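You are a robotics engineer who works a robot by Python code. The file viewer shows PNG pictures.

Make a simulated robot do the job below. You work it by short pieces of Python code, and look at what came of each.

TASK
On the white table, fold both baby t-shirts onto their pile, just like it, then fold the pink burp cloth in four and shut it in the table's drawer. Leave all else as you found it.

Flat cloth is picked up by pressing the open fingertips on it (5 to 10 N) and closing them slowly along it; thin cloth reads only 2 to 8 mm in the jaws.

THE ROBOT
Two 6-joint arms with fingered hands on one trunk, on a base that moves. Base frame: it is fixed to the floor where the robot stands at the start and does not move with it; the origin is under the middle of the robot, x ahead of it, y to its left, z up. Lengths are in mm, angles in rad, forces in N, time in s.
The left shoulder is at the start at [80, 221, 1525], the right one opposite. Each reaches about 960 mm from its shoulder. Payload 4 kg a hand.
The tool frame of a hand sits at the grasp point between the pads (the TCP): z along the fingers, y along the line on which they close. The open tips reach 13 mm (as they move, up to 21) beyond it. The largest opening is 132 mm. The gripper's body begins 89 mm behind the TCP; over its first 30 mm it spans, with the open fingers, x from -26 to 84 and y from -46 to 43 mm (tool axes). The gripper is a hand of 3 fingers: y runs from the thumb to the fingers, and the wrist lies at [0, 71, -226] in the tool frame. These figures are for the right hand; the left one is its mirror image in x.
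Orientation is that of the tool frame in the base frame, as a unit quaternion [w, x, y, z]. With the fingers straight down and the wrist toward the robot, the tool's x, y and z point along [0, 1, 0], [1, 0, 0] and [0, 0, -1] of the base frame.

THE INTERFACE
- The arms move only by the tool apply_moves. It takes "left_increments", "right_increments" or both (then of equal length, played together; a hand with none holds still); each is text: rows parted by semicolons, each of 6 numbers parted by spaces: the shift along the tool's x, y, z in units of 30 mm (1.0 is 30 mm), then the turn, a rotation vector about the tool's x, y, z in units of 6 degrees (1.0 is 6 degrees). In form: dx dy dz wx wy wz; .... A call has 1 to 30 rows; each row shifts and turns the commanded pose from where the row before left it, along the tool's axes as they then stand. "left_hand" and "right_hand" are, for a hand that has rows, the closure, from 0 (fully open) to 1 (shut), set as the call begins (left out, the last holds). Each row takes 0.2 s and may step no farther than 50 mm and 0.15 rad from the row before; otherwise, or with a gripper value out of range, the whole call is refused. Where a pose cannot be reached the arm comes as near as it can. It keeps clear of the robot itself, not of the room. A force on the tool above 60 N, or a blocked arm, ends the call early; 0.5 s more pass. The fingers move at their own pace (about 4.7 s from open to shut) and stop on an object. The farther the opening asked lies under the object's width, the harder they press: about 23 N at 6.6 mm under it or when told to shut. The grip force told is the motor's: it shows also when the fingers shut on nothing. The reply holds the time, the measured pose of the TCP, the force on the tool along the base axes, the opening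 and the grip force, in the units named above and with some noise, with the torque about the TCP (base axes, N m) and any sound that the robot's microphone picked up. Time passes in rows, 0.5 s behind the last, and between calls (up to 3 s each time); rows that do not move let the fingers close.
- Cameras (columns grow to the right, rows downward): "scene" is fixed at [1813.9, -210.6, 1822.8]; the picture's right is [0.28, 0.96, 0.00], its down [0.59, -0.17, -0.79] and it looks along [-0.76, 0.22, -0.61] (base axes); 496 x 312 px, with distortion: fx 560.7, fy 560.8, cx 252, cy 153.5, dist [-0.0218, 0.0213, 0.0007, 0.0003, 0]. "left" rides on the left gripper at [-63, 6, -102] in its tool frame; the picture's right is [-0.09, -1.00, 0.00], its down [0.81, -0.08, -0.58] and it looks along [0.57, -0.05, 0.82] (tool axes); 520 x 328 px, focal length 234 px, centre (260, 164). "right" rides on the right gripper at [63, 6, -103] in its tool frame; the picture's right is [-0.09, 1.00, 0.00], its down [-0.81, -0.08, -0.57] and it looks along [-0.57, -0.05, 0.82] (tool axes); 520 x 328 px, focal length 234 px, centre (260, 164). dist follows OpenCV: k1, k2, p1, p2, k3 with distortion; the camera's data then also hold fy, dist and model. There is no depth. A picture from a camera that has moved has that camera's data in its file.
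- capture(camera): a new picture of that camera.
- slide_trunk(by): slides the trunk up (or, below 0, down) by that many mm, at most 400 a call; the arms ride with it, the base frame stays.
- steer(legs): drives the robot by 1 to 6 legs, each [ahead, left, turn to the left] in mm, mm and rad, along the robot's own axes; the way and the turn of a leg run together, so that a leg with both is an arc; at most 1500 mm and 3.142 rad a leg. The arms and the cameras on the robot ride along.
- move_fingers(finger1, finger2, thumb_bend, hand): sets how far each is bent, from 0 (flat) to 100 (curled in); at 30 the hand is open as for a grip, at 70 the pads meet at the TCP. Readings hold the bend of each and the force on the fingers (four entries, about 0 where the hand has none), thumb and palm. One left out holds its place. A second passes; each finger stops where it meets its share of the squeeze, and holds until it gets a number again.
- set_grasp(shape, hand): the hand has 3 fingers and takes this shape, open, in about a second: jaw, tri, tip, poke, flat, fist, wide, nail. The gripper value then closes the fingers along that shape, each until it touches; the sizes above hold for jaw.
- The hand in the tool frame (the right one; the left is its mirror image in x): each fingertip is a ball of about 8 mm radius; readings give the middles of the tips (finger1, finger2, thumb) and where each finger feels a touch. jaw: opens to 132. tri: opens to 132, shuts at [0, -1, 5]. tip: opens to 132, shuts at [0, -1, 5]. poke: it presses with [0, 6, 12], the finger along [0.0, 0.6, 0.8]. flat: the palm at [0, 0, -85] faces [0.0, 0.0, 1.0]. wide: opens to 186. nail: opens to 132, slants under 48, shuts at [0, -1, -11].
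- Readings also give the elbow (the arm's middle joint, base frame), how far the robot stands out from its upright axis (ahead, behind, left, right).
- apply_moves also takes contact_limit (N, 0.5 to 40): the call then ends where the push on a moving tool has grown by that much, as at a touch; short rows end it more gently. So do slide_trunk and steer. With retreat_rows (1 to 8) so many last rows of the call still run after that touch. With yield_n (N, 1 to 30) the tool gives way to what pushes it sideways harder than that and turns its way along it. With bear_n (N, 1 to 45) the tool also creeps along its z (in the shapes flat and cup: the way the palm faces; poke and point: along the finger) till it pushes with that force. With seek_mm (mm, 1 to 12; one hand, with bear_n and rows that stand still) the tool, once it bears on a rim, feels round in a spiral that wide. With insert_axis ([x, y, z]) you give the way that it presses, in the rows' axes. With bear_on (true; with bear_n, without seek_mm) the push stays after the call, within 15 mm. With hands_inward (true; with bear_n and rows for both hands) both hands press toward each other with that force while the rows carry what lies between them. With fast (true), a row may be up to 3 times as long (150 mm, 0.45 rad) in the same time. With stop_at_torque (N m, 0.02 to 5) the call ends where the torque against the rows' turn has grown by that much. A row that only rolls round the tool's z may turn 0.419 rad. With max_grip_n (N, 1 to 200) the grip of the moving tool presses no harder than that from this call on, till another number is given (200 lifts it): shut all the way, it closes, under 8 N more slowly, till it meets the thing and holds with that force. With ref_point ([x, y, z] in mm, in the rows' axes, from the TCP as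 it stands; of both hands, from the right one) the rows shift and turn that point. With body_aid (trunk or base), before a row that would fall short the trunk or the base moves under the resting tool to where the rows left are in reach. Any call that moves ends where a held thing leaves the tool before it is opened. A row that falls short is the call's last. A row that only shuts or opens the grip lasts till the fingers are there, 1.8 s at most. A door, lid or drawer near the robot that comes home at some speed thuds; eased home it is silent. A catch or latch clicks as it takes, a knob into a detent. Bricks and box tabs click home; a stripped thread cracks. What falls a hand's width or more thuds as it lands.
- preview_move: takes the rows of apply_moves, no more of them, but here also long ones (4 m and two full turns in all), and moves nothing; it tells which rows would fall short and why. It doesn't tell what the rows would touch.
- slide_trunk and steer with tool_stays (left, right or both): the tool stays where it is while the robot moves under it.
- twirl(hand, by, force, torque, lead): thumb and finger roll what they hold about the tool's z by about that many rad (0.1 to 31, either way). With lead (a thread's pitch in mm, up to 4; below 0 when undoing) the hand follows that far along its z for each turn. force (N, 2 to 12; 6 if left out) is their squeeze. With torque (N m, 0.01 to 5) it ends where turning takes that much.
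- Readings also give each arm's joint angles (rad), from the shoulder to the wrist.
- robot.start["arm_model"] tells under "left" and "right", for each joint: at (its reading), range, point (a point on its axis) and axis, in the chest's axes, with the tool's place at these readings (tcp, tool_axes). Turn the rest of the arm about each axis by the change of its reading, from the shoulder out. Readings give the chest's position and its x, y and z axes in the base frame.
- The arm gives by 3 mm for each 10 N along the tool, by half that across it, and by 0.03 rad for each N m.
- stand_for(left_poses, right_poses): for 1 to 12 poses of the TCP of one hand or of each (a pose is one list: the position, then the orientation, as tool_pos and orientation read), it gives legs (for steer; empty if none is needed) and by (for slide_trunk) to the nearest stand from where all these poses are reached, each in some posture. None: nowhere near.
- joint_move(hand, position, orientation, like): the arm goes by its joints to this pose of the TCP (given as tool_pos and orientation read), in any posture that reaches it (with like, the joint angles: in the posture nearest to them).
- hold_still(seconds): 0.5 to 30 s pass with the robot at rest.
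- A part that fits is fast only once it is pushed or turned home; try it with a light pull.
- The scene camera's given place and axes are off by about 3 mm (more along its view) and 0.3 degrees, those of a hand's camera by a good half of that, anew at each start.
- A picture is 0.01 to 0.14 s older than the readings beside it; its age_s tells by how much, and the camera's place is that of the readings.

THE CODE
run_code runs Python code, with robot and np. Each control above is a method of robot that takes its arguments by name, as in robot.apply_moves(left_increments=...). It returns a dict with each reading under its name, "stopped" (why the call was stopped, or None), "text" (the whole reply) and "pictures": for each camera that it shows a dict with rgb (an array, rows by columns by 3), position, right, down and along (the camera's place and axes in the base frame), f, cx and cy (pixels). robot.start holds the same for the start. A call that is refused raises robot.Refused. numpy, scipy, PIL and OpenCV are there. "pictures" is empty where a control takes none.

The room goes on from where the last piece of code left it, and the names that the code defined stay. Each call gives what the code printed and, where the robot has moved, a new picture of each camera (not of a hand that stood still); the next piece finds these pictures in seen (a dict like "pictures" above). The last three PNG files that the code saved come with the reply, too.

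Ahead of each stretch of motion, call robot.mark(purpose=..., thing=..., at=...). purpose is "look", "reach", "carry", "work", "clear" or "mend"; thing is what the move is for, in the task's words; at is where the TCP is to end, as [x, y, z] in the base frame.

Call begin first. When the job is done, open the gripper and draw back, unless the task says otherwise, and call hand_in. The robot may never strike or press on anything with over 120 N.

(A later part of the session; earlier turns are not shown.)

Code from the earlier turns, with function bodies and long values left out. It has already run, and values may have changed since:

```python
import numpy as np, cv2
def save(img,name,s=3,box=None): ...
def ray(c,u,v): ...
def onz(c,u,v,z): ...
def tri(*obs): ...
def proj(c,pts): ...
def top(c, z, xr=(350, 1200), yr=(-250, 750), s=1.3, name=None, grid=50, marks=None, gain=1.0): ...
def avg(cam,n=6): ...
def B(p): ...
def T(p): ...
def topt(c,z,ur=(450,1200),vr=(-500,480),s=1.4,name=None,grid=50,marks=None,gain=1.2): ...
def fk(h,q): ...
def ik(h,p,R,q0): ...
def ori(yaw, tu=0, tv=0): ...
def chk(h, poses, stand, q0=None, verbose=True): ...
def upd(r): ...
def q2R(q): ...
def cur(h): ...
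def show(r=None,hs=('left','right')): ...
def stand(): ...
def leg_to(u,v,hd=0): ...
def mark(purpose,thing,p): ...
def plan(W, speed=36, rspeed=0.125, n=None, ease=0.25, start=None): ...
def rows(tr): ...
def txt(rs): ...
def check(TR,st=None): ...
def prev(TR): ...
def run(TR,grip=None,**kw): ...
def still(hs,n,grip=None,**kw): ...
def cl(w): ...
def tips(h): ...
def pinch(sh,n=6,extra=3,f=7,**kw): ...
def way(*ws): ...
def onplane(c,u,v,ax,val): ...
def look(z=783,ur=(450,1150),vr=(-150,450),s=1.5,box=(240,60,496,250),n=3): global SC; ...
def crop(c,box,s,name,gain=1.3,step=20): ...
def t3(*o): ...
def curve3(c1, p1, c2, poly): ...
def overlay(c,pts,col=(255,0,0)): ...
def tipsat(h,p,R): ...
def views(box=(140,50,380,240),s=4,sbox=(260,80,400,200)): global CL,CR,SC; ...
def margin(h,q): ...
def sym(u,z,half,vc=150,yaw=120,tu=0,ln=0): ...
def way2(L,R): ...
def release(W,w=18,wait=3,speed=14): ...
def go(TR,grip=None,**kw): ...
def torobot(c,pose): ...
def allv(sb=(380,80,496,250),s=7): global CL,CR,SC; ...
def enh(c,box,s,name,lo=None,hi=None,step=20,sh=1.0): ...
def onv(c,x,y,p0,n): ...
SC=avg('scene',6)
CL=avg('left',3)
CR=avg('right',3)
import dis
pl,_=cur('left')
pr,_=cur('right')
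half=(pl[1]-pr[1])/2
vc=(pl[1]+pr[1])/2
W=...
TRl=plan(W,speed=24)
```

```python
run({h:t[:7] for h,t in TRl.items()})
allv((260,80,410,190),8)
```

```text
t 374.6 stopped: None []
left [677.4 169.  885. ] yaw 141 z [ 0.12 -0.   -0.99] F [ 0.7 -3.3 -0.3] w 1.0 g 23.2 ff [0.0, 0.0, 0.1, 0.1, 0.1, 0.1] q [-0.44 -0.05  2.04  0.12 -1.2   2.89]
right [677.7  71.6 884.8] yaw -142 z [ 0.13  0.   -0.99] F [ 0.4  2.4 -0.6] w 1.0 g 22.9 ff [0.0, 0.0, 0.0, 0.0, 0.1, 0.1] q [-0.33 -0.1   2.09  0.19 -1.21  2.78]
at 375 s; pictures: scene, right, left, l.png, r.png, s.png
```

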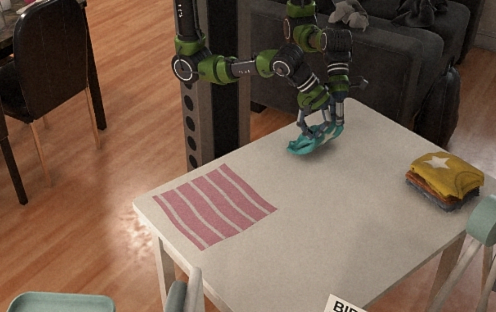

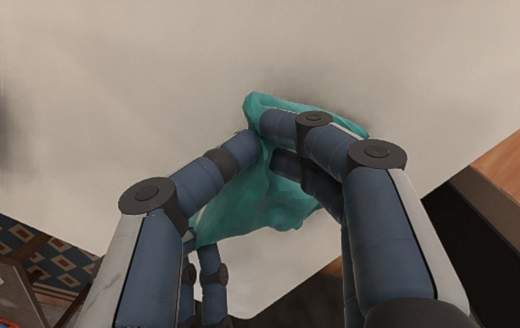

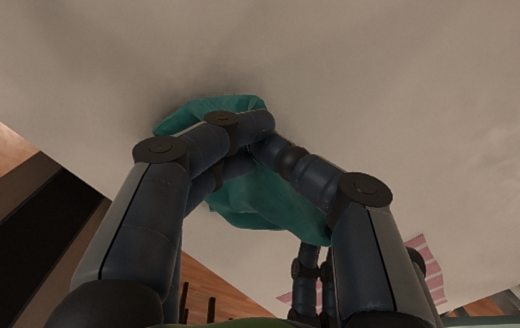

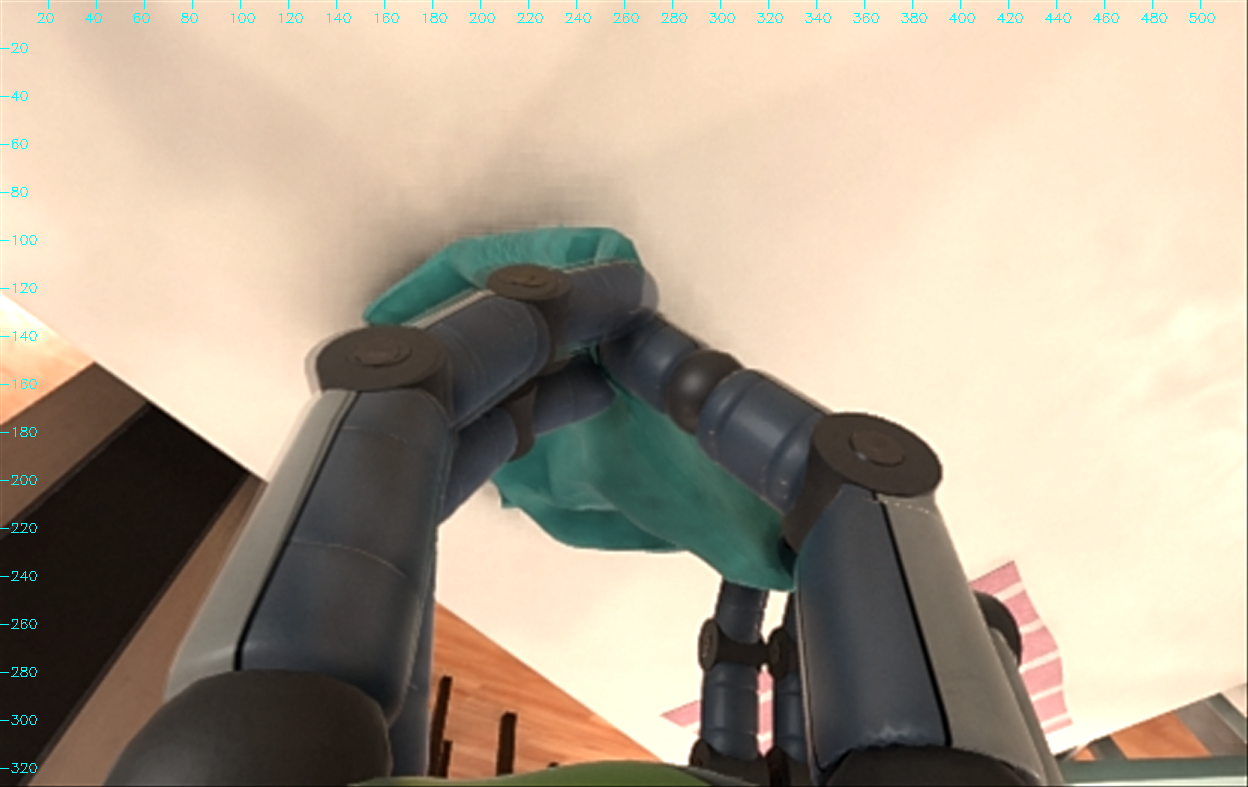

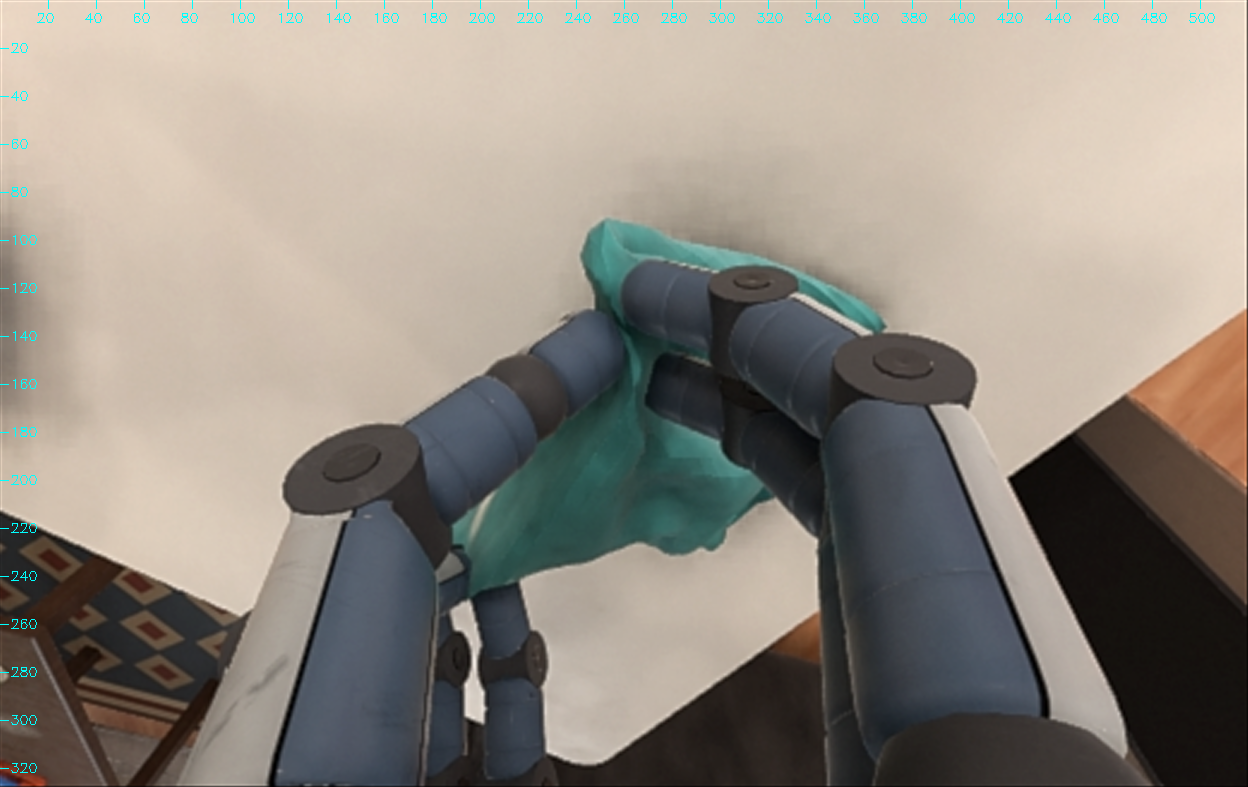

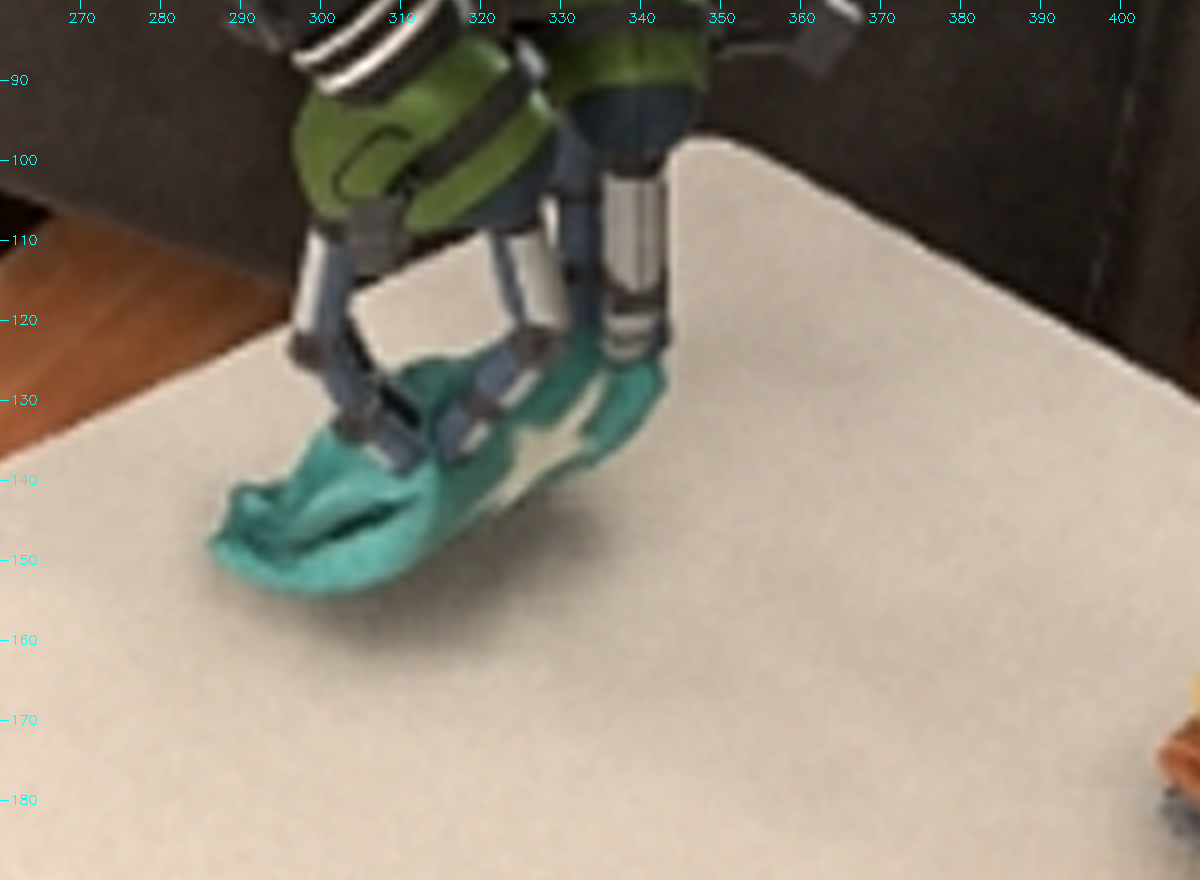

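```python
half=46.3
W=way(sym(668,925,half,vc=vc+3,yaw=141,tu=14),sym(672,985,half,vc=vc+10,yaw=141,tu=24),sym(730,1045,half,vc=vc+25,yaw=143,tu=30),sym(860,1066,half,vc=173,yaw=145,tu=30))
go(plan(W,speed=26))
allv((300,60,450,200),7)
```

```text
left n 16 maxerr 0.0 at 3 qmin [-0.52 -0.14  2.02 -0.04 -1.21  2.69] qmax [-0.24  0.3   2.37  0.17 -1.16  2.9 ] dq 0.06 step 28 0.07
right n 16 maxerr 0.0 at 0 qmin [-0.46 -0.17  1.94 -0.01 -1.21  2.79] qmax [-0.34  0.34  2.38  0.19 -1.13  2.82] dq 0.07 step 28 0.07
t 378.8 stopped: None []
left [ 859.2  219.6 1067. ] yaw 141 z [ 0.5   0.   -0.86] F [ 2.4 -0.5 -0.1] w 0.3 g 22.9 ff [0.0, 0.1, 0.0, 0.0, 0.0, 0.0] q [-0.24  0.3   2.02  0.18 -1.17  2.68]
right [ 859.8  126.9 1065.5] yaw -141 z [ 0.5  -0.   -0.87] F [-0.5  1.2  0.4] w 1.4 g 23.7 ff [0.0, 0.0, 0.1, 0.0, 0.1, 0.0] q [-0.38  0.35  1.95  0.03 -1.14  2.79]
at 380 s; pictures: scene, right, left, l.png, r.png, s.png
```

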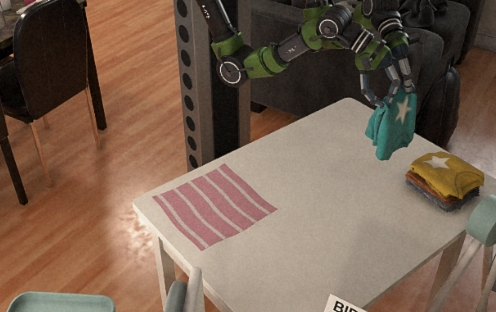

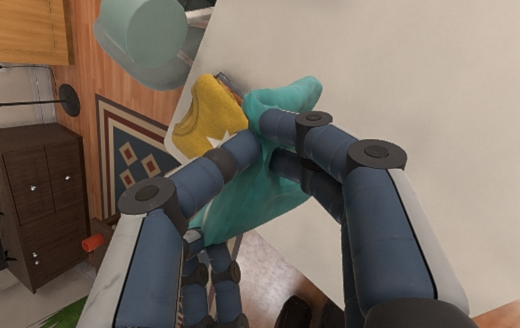

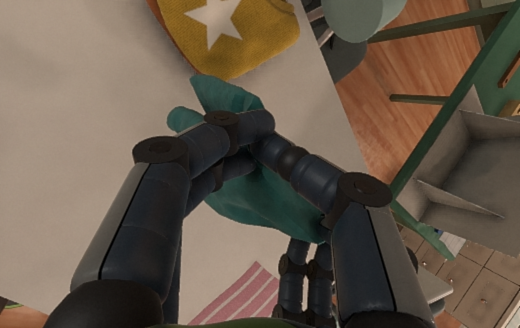

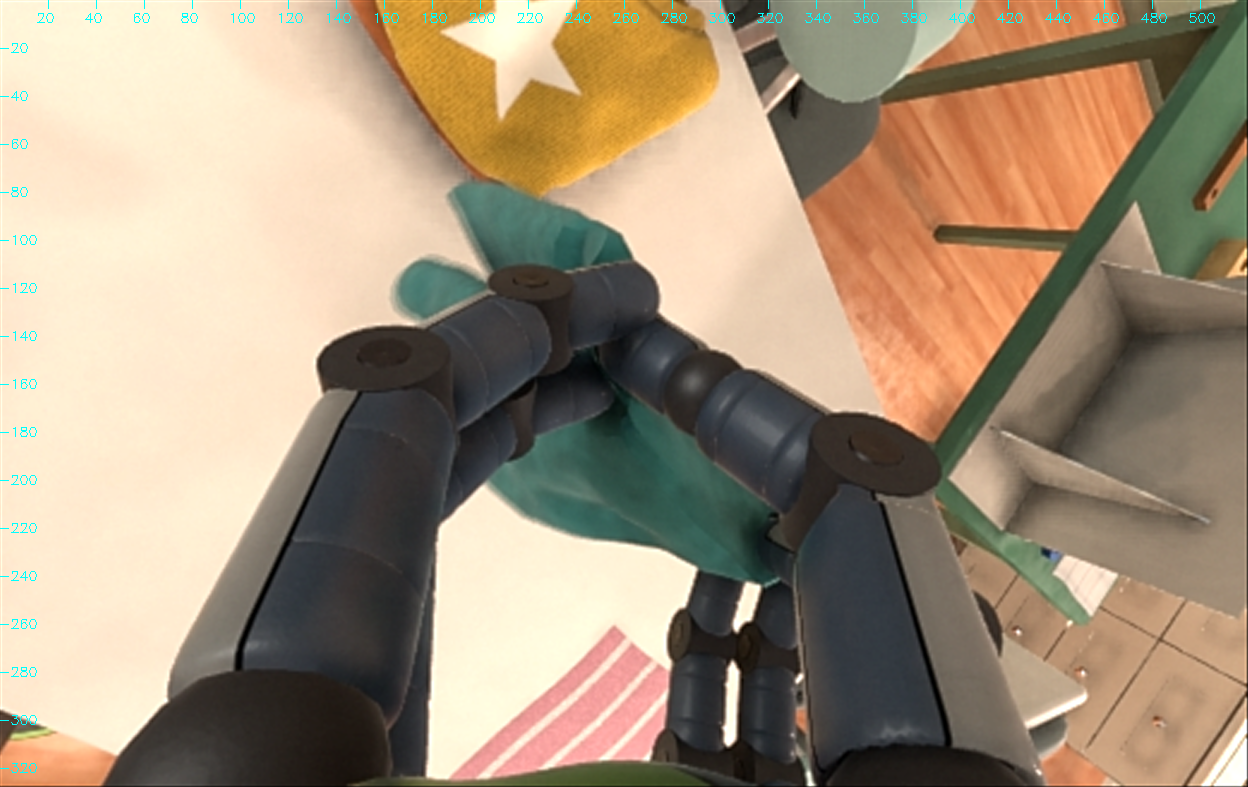

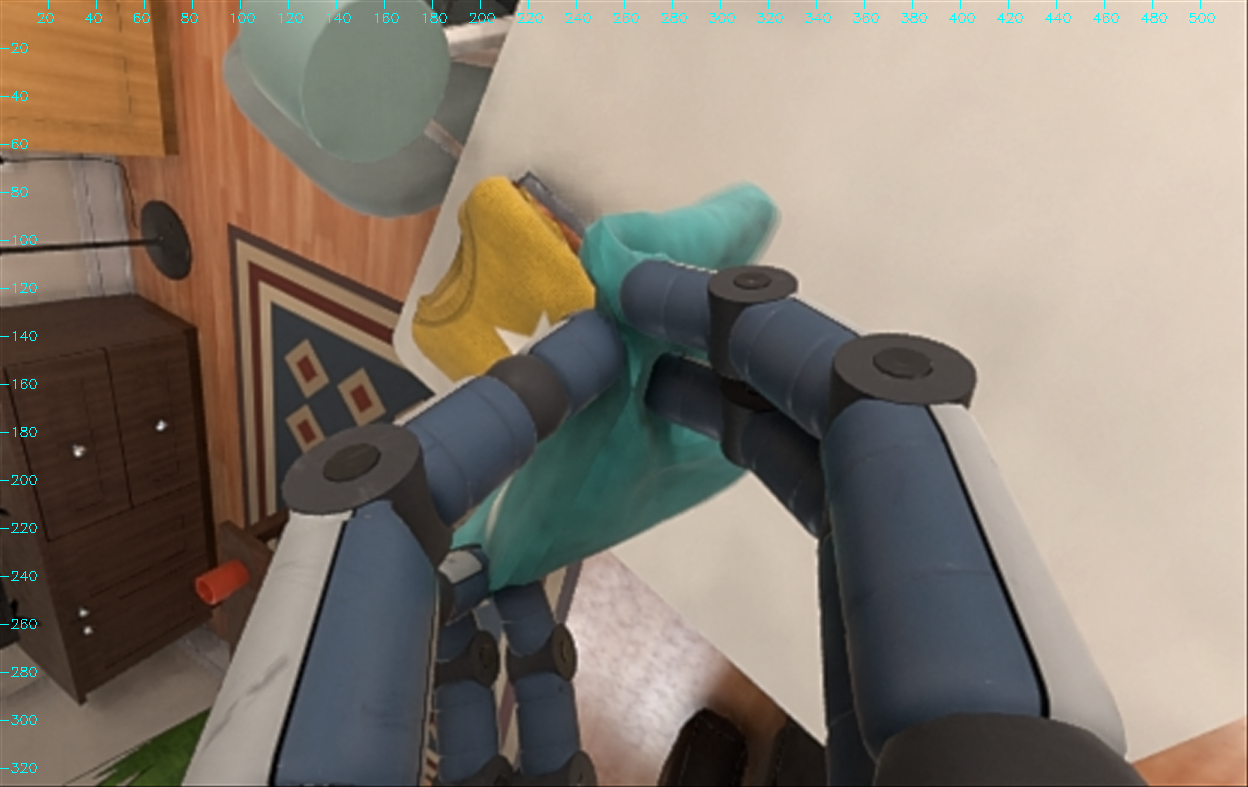

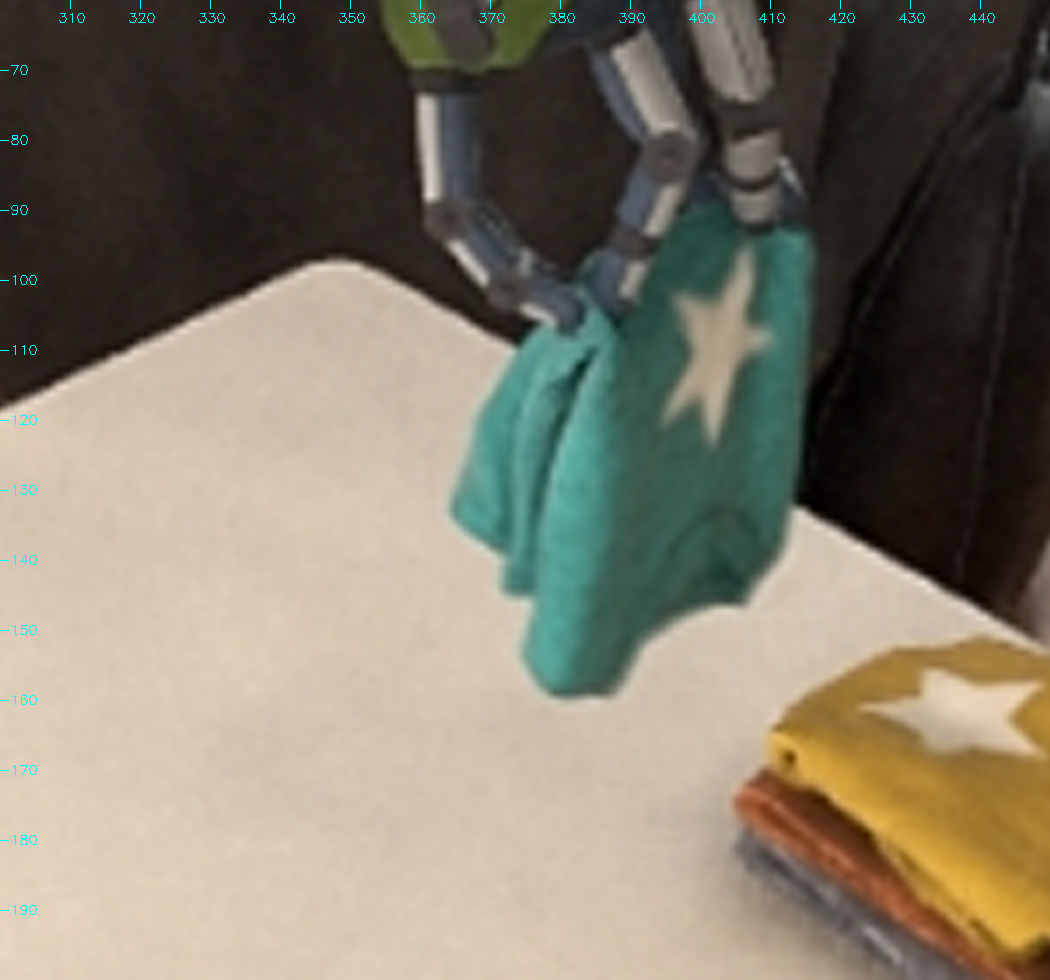

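```python
print(leg_to(218,250))
r=upd(robot.steer(legs=[leg_to(218,250)])); print(r['stopped']); print(stand()); print(np.round(cur('left')[0]),np.round(cur('right')[0]))
allv((350,60,496,215),7)
```

```text
[17.010838977403775, 108.38826515561766, 0.003699081698724127]
None
(np.float64(216.01261292213022), np.float64(247.90629491514315), 1374.9, np.float64(0.4183118052329305))
[ 876.  330. 1067.] [ 877.  237. 1065.]
at 383 s; pictures: scene, right, left, l.png, r.png, s.png
```

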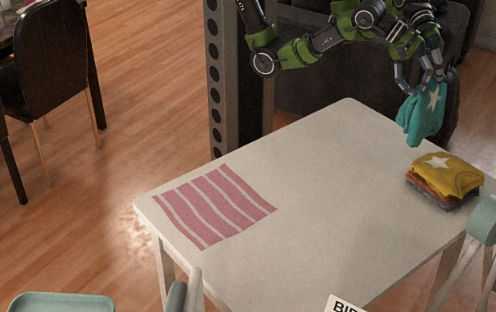

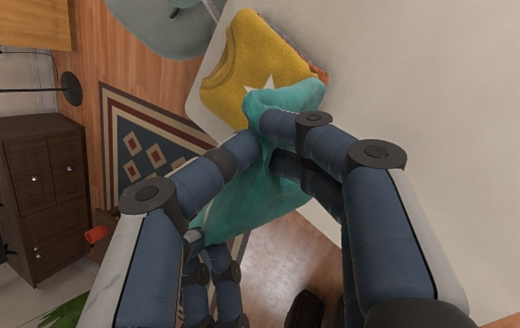

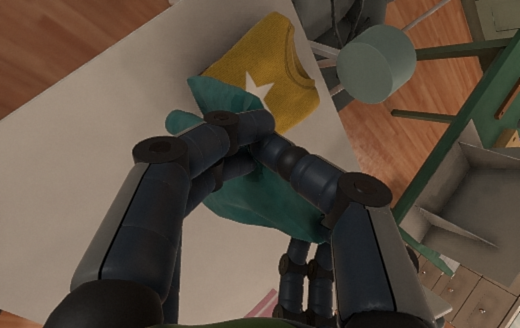

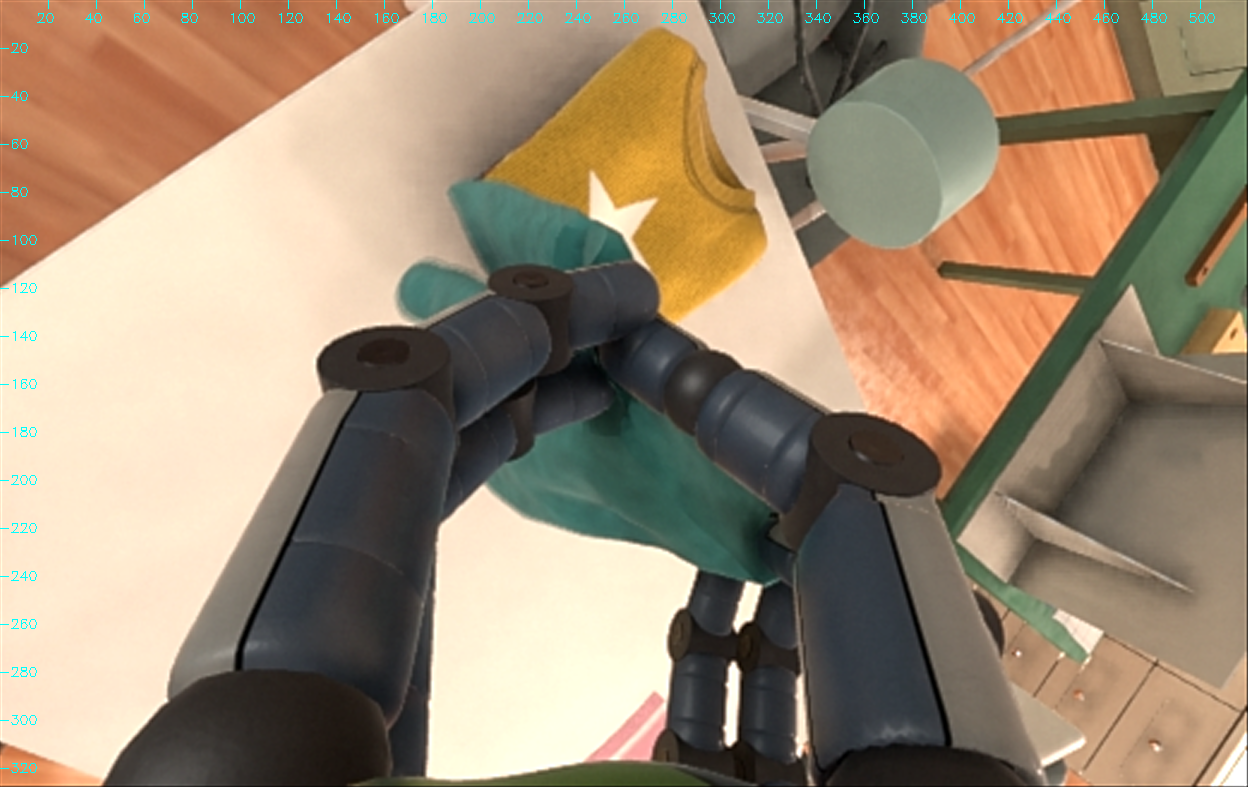

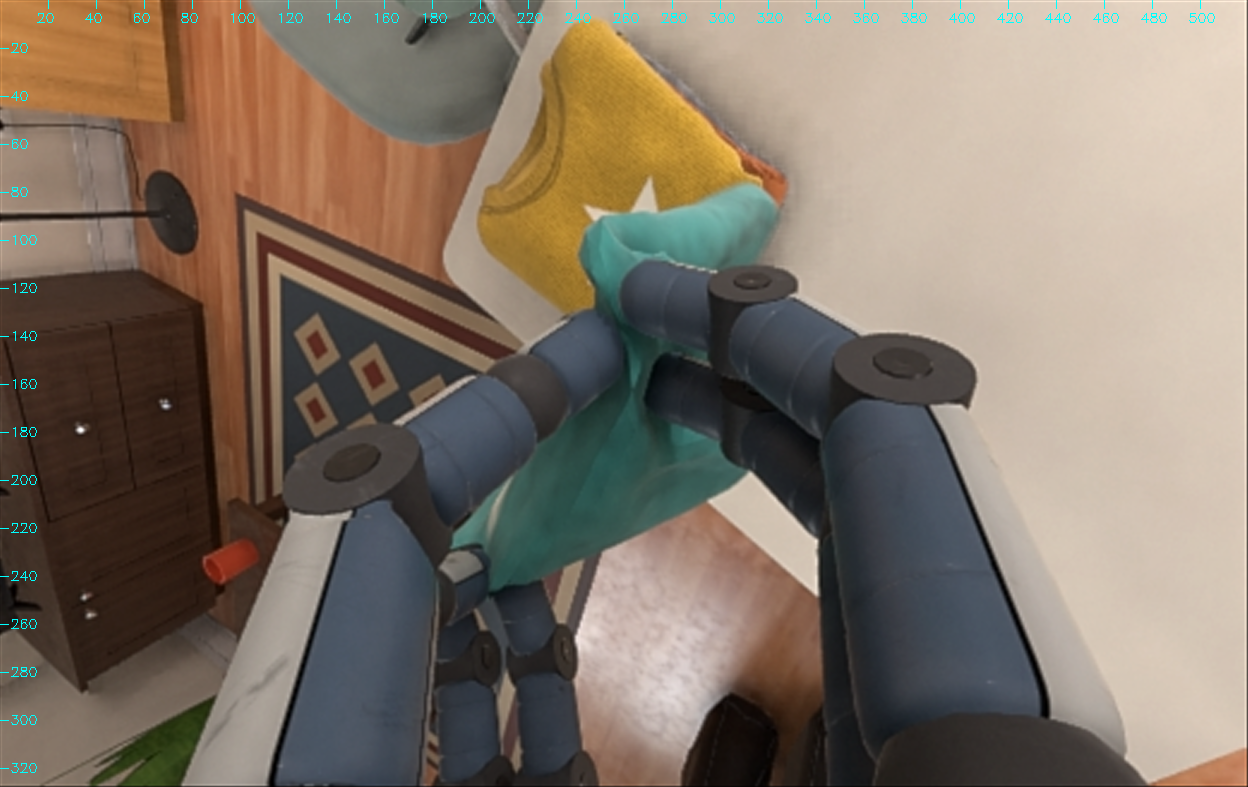

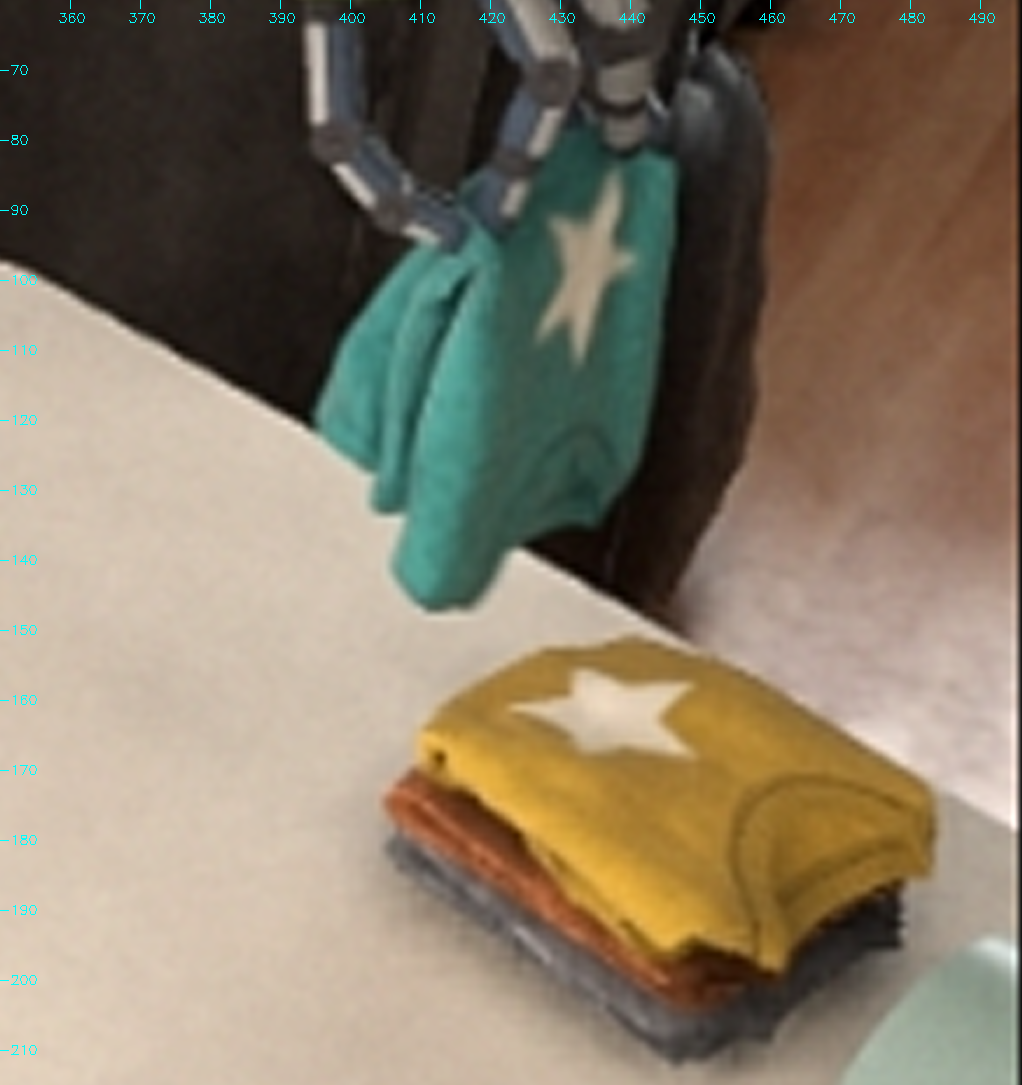

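```python
print('R shoulder',t3((CR,320,83),(SC,408,144)))
print('R neck',np.round(onv(SC,417,147,240)) , 'L neck',np.round(onv(SC,435,135,320)))
print('hem R',np.round(onv(SC,395,121,225)),'cuff',np.round(onv(SC,405,133,225)))
print('L shoulder',t3((CL,188,79),(SC,441,127)))
print('yellow neck L',t3((CL,293,27),(CR,203,79),(SC,483,185)))
print('yellow neck R',t3((CL,314,80),(CR,226,30),(SC,461,199)))
topt(CL,840,(860,1130),(160,400),4,'tl.png',gain=2.0);topt(CR,840,(860,1130),(160,400),4,'tr.png',gain=1.3)
```

```text
R shoulder (array([898., 214., 907.]), [0.7, 0.7])
Traceback (most recent call last):
  File "code143", line 2, in <module>
    print('R neck',np.round(onv(SC,417,147,240)) , 'L neck',np.round(onv(SC,435,135,320)))
                            ~~~^^^^^^^^^^^^^^^^
TypeError: onv() missing 1 required positional argument: 'n'
at 383 s; pictures: none, as the robot has not moved
```

```python
def atv(c,px,py,v):
    a=T(onz(c,px,py,800)); b=T(onz(c,px,py,1000)); t=(v-a[1])/(b[1]-a[1]); return np.round(a+t*(b-a))
print('R neck',atv(SC,417,147,240) , 'L neck',atv(SC,435,135,318))
print('hem R',atv(SC,395,121,225),'cuff',atv(SC,405,133,225))
print('L shoulder',t3((CL,188,79),(SC,441,127)))
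print('yellow neck L',t3((CL,293,27),(CR,203,79),(SC,483,185)))
print('yellow neck R',t3((CL,314,80),(CR,226,30),(SC,461,199)))
topt(CL,840,(860,1130),(160,400),4,'tl.png',gain=2.0);topt(CR,840,(860,1130),(160,400),4,'tr.png',gain=1.3)
```

```text
R neck [910. 240. 892.] L neck [911. 318. 898.]
hem R [834. 225. 944.] cuff [874. 225. 925.]
L shoulder (array([895., 364., 897.]), [2.1, 2.1])
yellow neck L (array([1083.,  329.,  823.]), [1.8, 1.2, 2.8])
yellow neck R (array([1080.,  239.,  822.]), [2.9, 4.5, 6.3])
at 383 s; pictures: tl.png, tr.png
```

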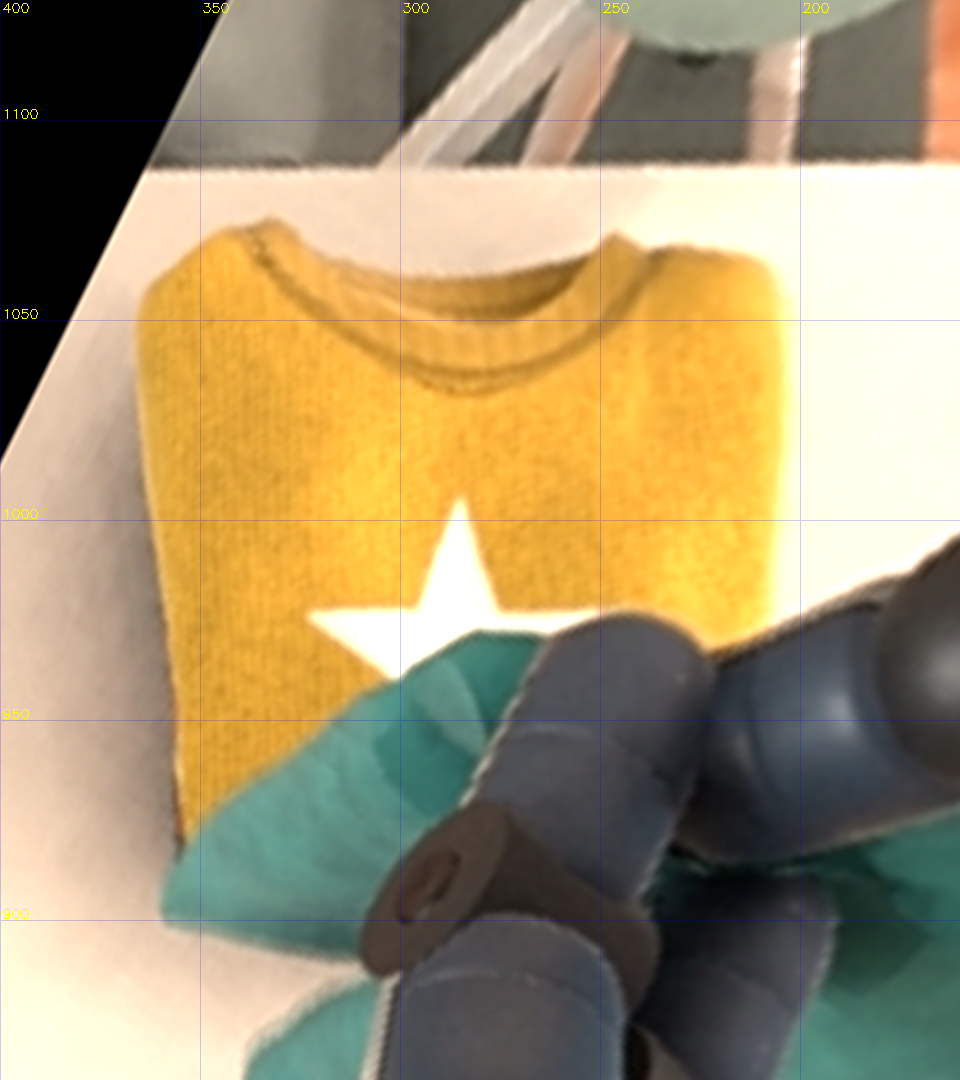

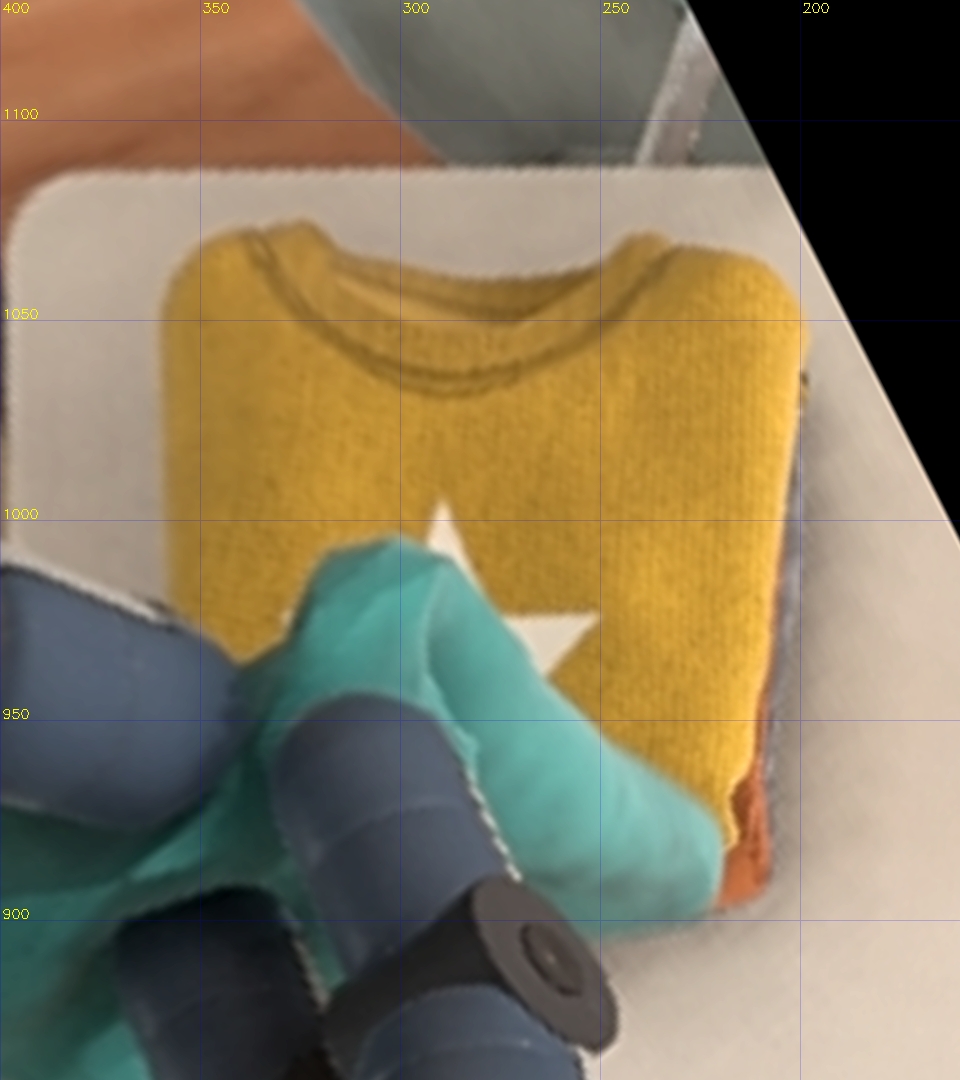

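```python
print('hem L',atv(CL,166,120,345),atv(CL,166,120,335))
vc=279.5
W=way(sym(990,1062,half,vc=281,yaw=145,tu=34),sym(1080,1046,half,vc=vc,yaw=145,tu=39),sym(1108,1012,half,vc=vc,yaw=145,tu=41),sym(1104,980,half,vc=vc,yaw=145,tu=41))
TRa=plan(W,speed=22); check(TRa)
W2=way(sym(1070,972,half,vc=vc,yaw=145,tu=41),sym(1015,962,half,vc=vc,yaw=145,tu=40),sym(968,930,half,vc=vc,yaw=145,tu=39),sym(932,892,half,vc=vc,yaw=145,tu=37),sym(912,869,half,vc=vc,yaw=145,tu=36))
TRb=plan(W2,speed=18,start={h:TRa[h][-1] for h in TRa}); check(TRb)
print(prev(TRa))
```

```text
hem L [847. 345. 911.] [846. 335. 845.]
left n 16 maxerr 0.0 at 14 qmin [-0.24  0.3   0.92  0.18 -1.16  2.12] qmax [-0.17  0.75  2.01  0.61 -0.39  2.68] dq 0.12 step 23 0.02
right n 16 maxerr 0.0 at 15 qmin [-0.38  0.35  0.84  0.03 -1.13  2.33] qmax [-0.26  0.79  1.94  0.41 -0.31  2.79] dq 0.13 step 23 0.02
left n 16 maxerr 0.0 at 11 qmin [-0.24  0.17  0.92  0.35 -0.54  2.12] qmax [-0.17  0.73  1.52  0.61 -0.39  2.41] dq 0.08 step 18 0.01
right n 16 maxerr 0.0 at 5 qmin [-0.36  0.21  0.84  0.07 -0.49  2.33] qmax [-0.26  0.77  1.46  0.41 -0.31  2.71] dq 0.09 step 18 0.01
every row is in reach
left fingertips at the last pose, as now bent (base frame): [[897.0, 735.0, 982.0], [889.0, 715.0, 969.0], [899.0, 722.0, 981.0]]
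right fingertips at the last pose, as now bent (base frame): [[938.0, 625.0, 978.0], [920.0, 637.0, 967.0], [935.0, 644.0, 981.0]]
None
at 383 s; pictures: scene
```

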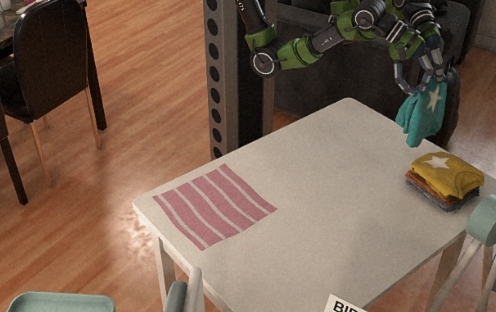

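```python
W=way(sym(990,1062,half,vc=281,yaw=145,tu=34),sym(1075,1046,half,vc=vc,yaw=145,tu=38),sym(1101,1016,half,vc=vc,yaw=145,tu=40),sym(1094,988,half,vc=vc,yaw=145,tu=40))
go(plan(W,speed=22))
allv((390,100,496,225),8)
```

```text
left n 16 maxerr 0.0 at 12 qmin [-0.24  0.3   1.    0.18 -1.16  2.22] qmax [-0.17  0.73  2.01  0.52 -0.45  2.68] dq 0.11 step 22 0.02
right n 16 maxerr 0.0 at 12 qmin [-0.38  0.35  0.93  0.03 -1.13  2.42] qmax [-0.26  0.77  1.94  0.33 -0.38  2.79] dq 0.11 step 22 0.02
t 387.4 stopped: None []
left [1093.6  325.6  988.3] yaw 138 z [ 0.64 -0.   -0.77] F [3.1 1.  0. ] w 0.3 g 23.0 ff [0.0, 0.1, 0.1, 0.0, 0.1, 0.0] q [-0.18  0.69  1.03  0.5  -0.46  2.24]
right [1093.5  232.9  988.3] yaw -138 z [ 0.64  0.   -0.77] F [0.1 1.1 1. ] w 1.4 g 22.8 ff [0.0, 0.0, 0.1, 0.0, 0.0, 0.0] q [-0.26  0.73  0.97  0.32 -0.4   2.43]
at 387 s; pictures: scene, right, left, l.png, r.png, s.png
```

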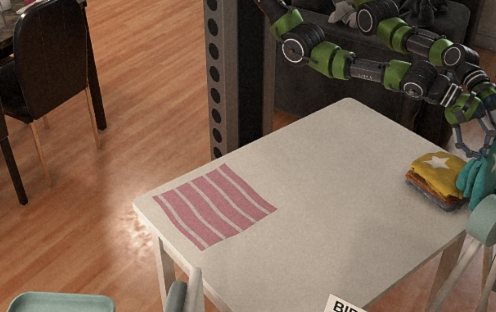

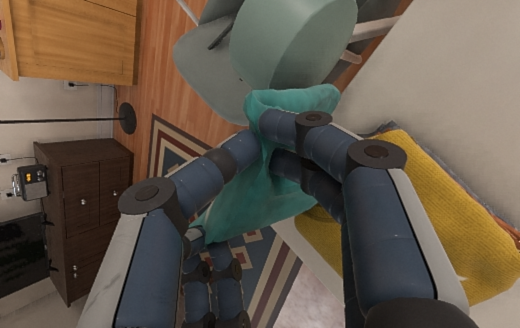

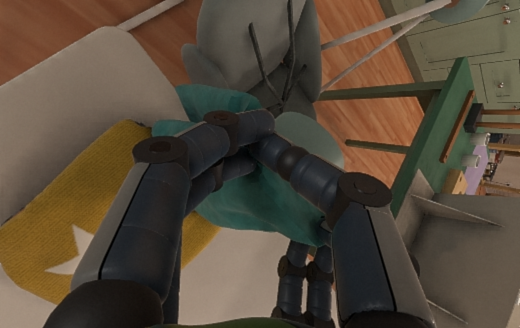

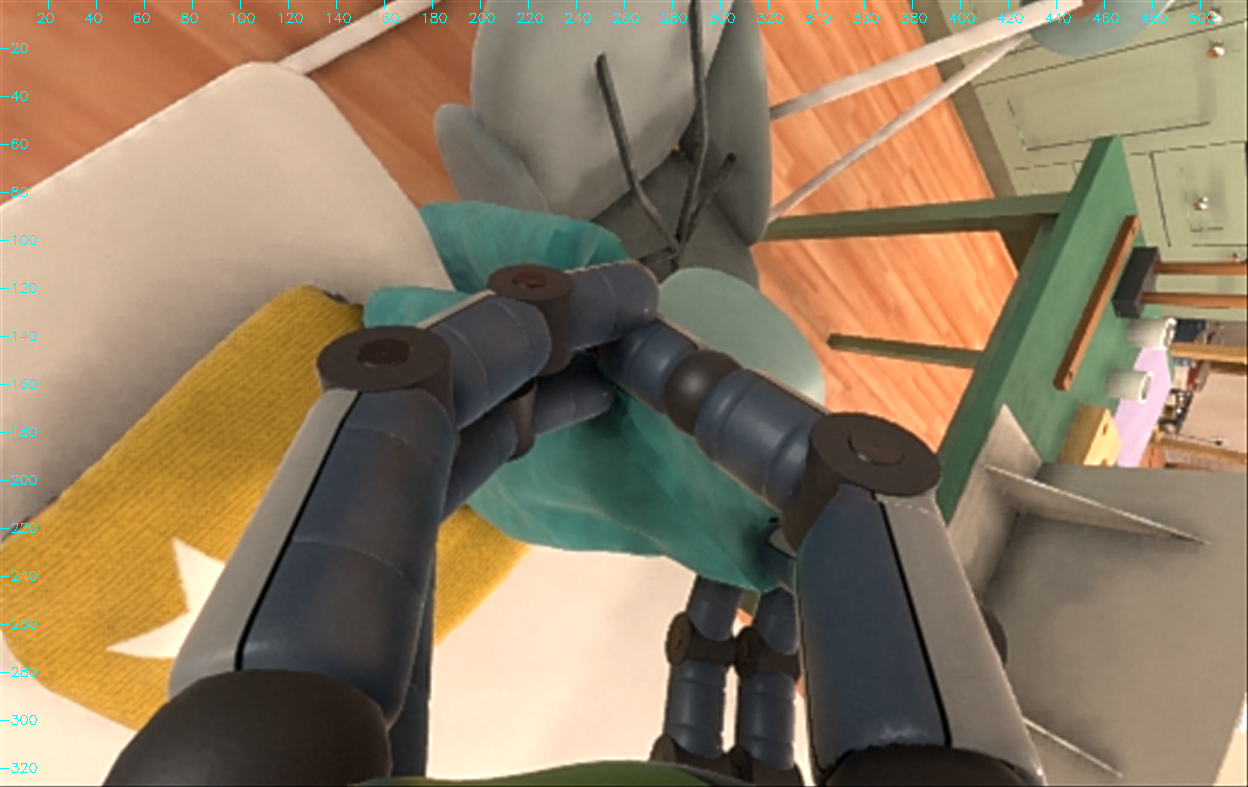

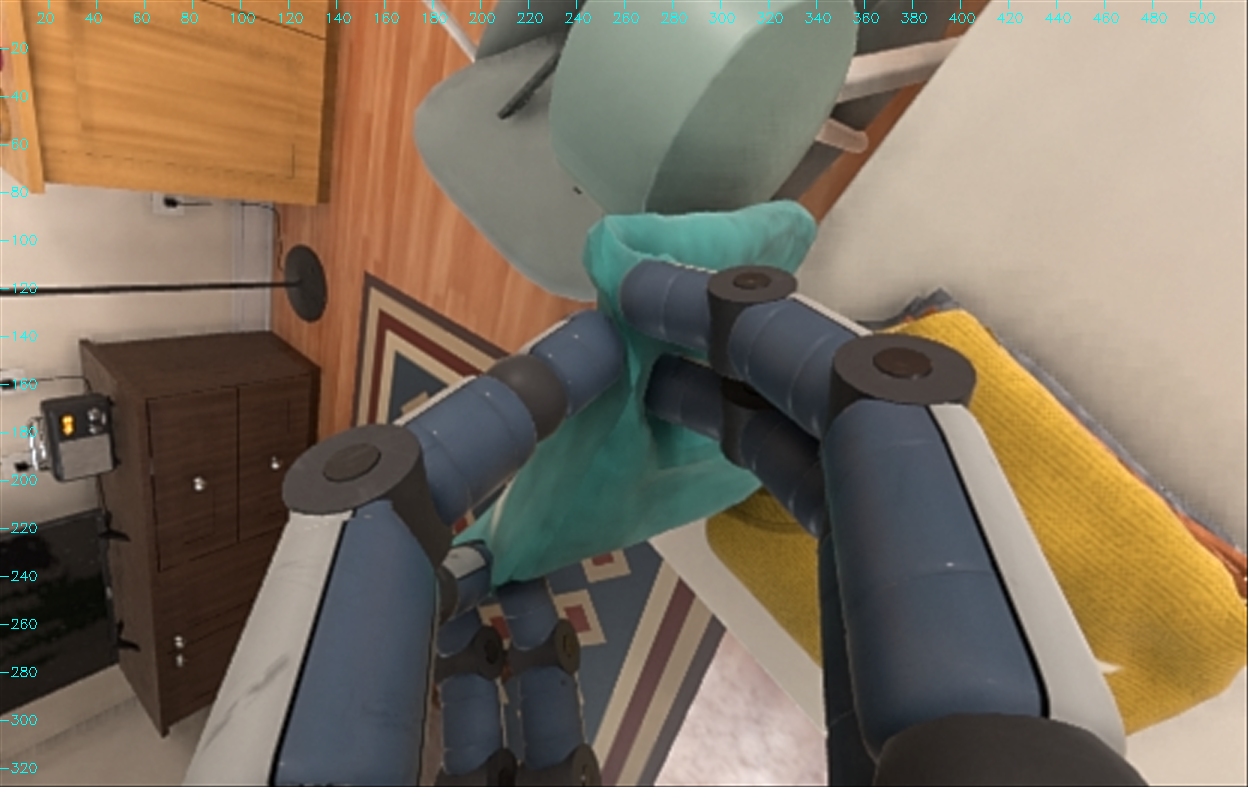

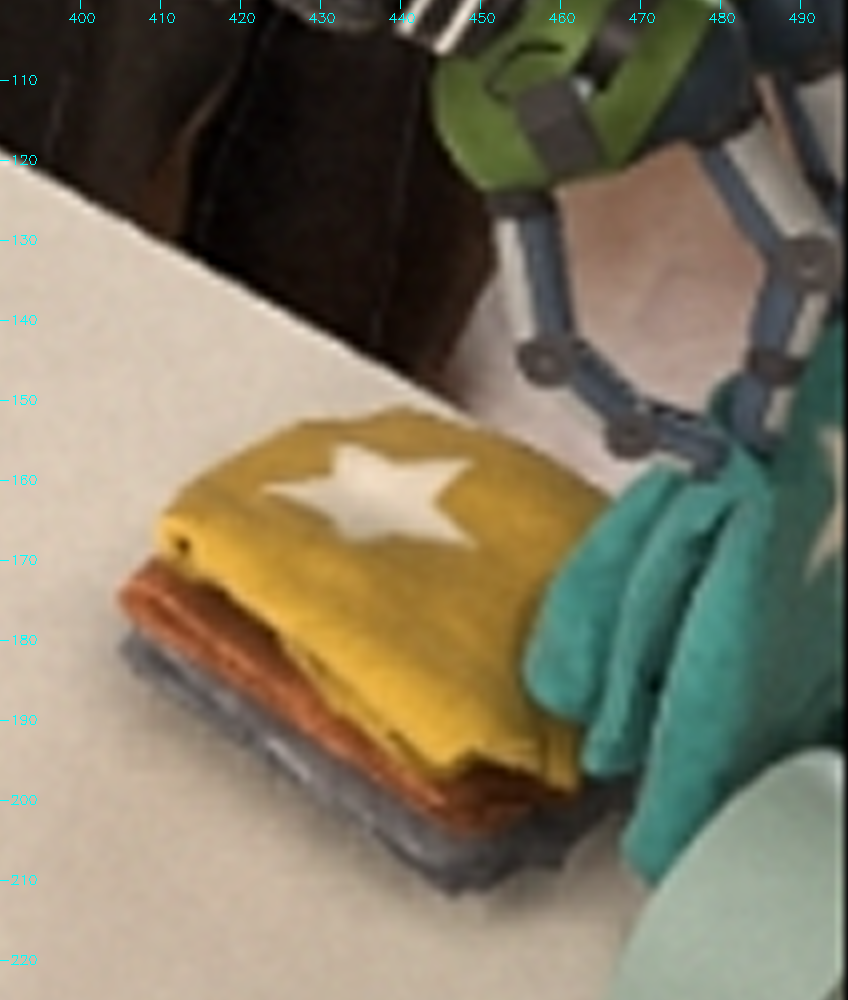

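```python
W2=way(sym(1066,972,half,vc=vc,yaw=145,tu=40),sym(1018,958,half,vc=vc,yaw=145,tu=40),sym(972,928,half,vc=vc,yaw=145,tu=39),sym(940,895,half,vc=vc,yaw=145,tu=38),sym(922,876,half,vc=vc,yaw=145,tu=37))
go(plan(W2,speed=17))
allv((380,110,496,230),8)
```

```text
left n 16 maxerr 0.0 at 1 qmin [-0.24  0.19  1.01  0.37 -0.52  2.22] qmax [-0.18  0.7   1.5   0.52 -0.45  2.39] dq 0.07 step 16 0.01
right n 16 maxerr 0.0 at 5 qmin [-0.35  0.23  0.94  0.08 -0.47  2.43] qmax [-0.26  0.74  1.45  0.32 -0.38  2.69] dq 0.07 step 16 0.01
t 391.2 stopped: None []
left [922.  326.2 876.4] yaw 139 z [ 0.6  0.  -0.8] F [ 3.2 -0.1  0.1] w 0.3 g 22.4 ff [0.0, 0.0, 0.1, 0.0, 0.1, 0.1] q [-0.24  0.19  1.52  0.36 -0.46  2.39]
right [921.6 232.4 876.2] yaw -139 z [ 0.61  0.   -0.8 ] F [0.6 1.4 1.2] w 1.4 g 22.9 ff [0.0, 0.0, 0.0, 0.0, 0.0, 0.1] q [-0.35  0.23  1.46  0.09 -0.42  2.68]
at 392 s; pictures: scene, right, left, l.png, r.png, s.png
```

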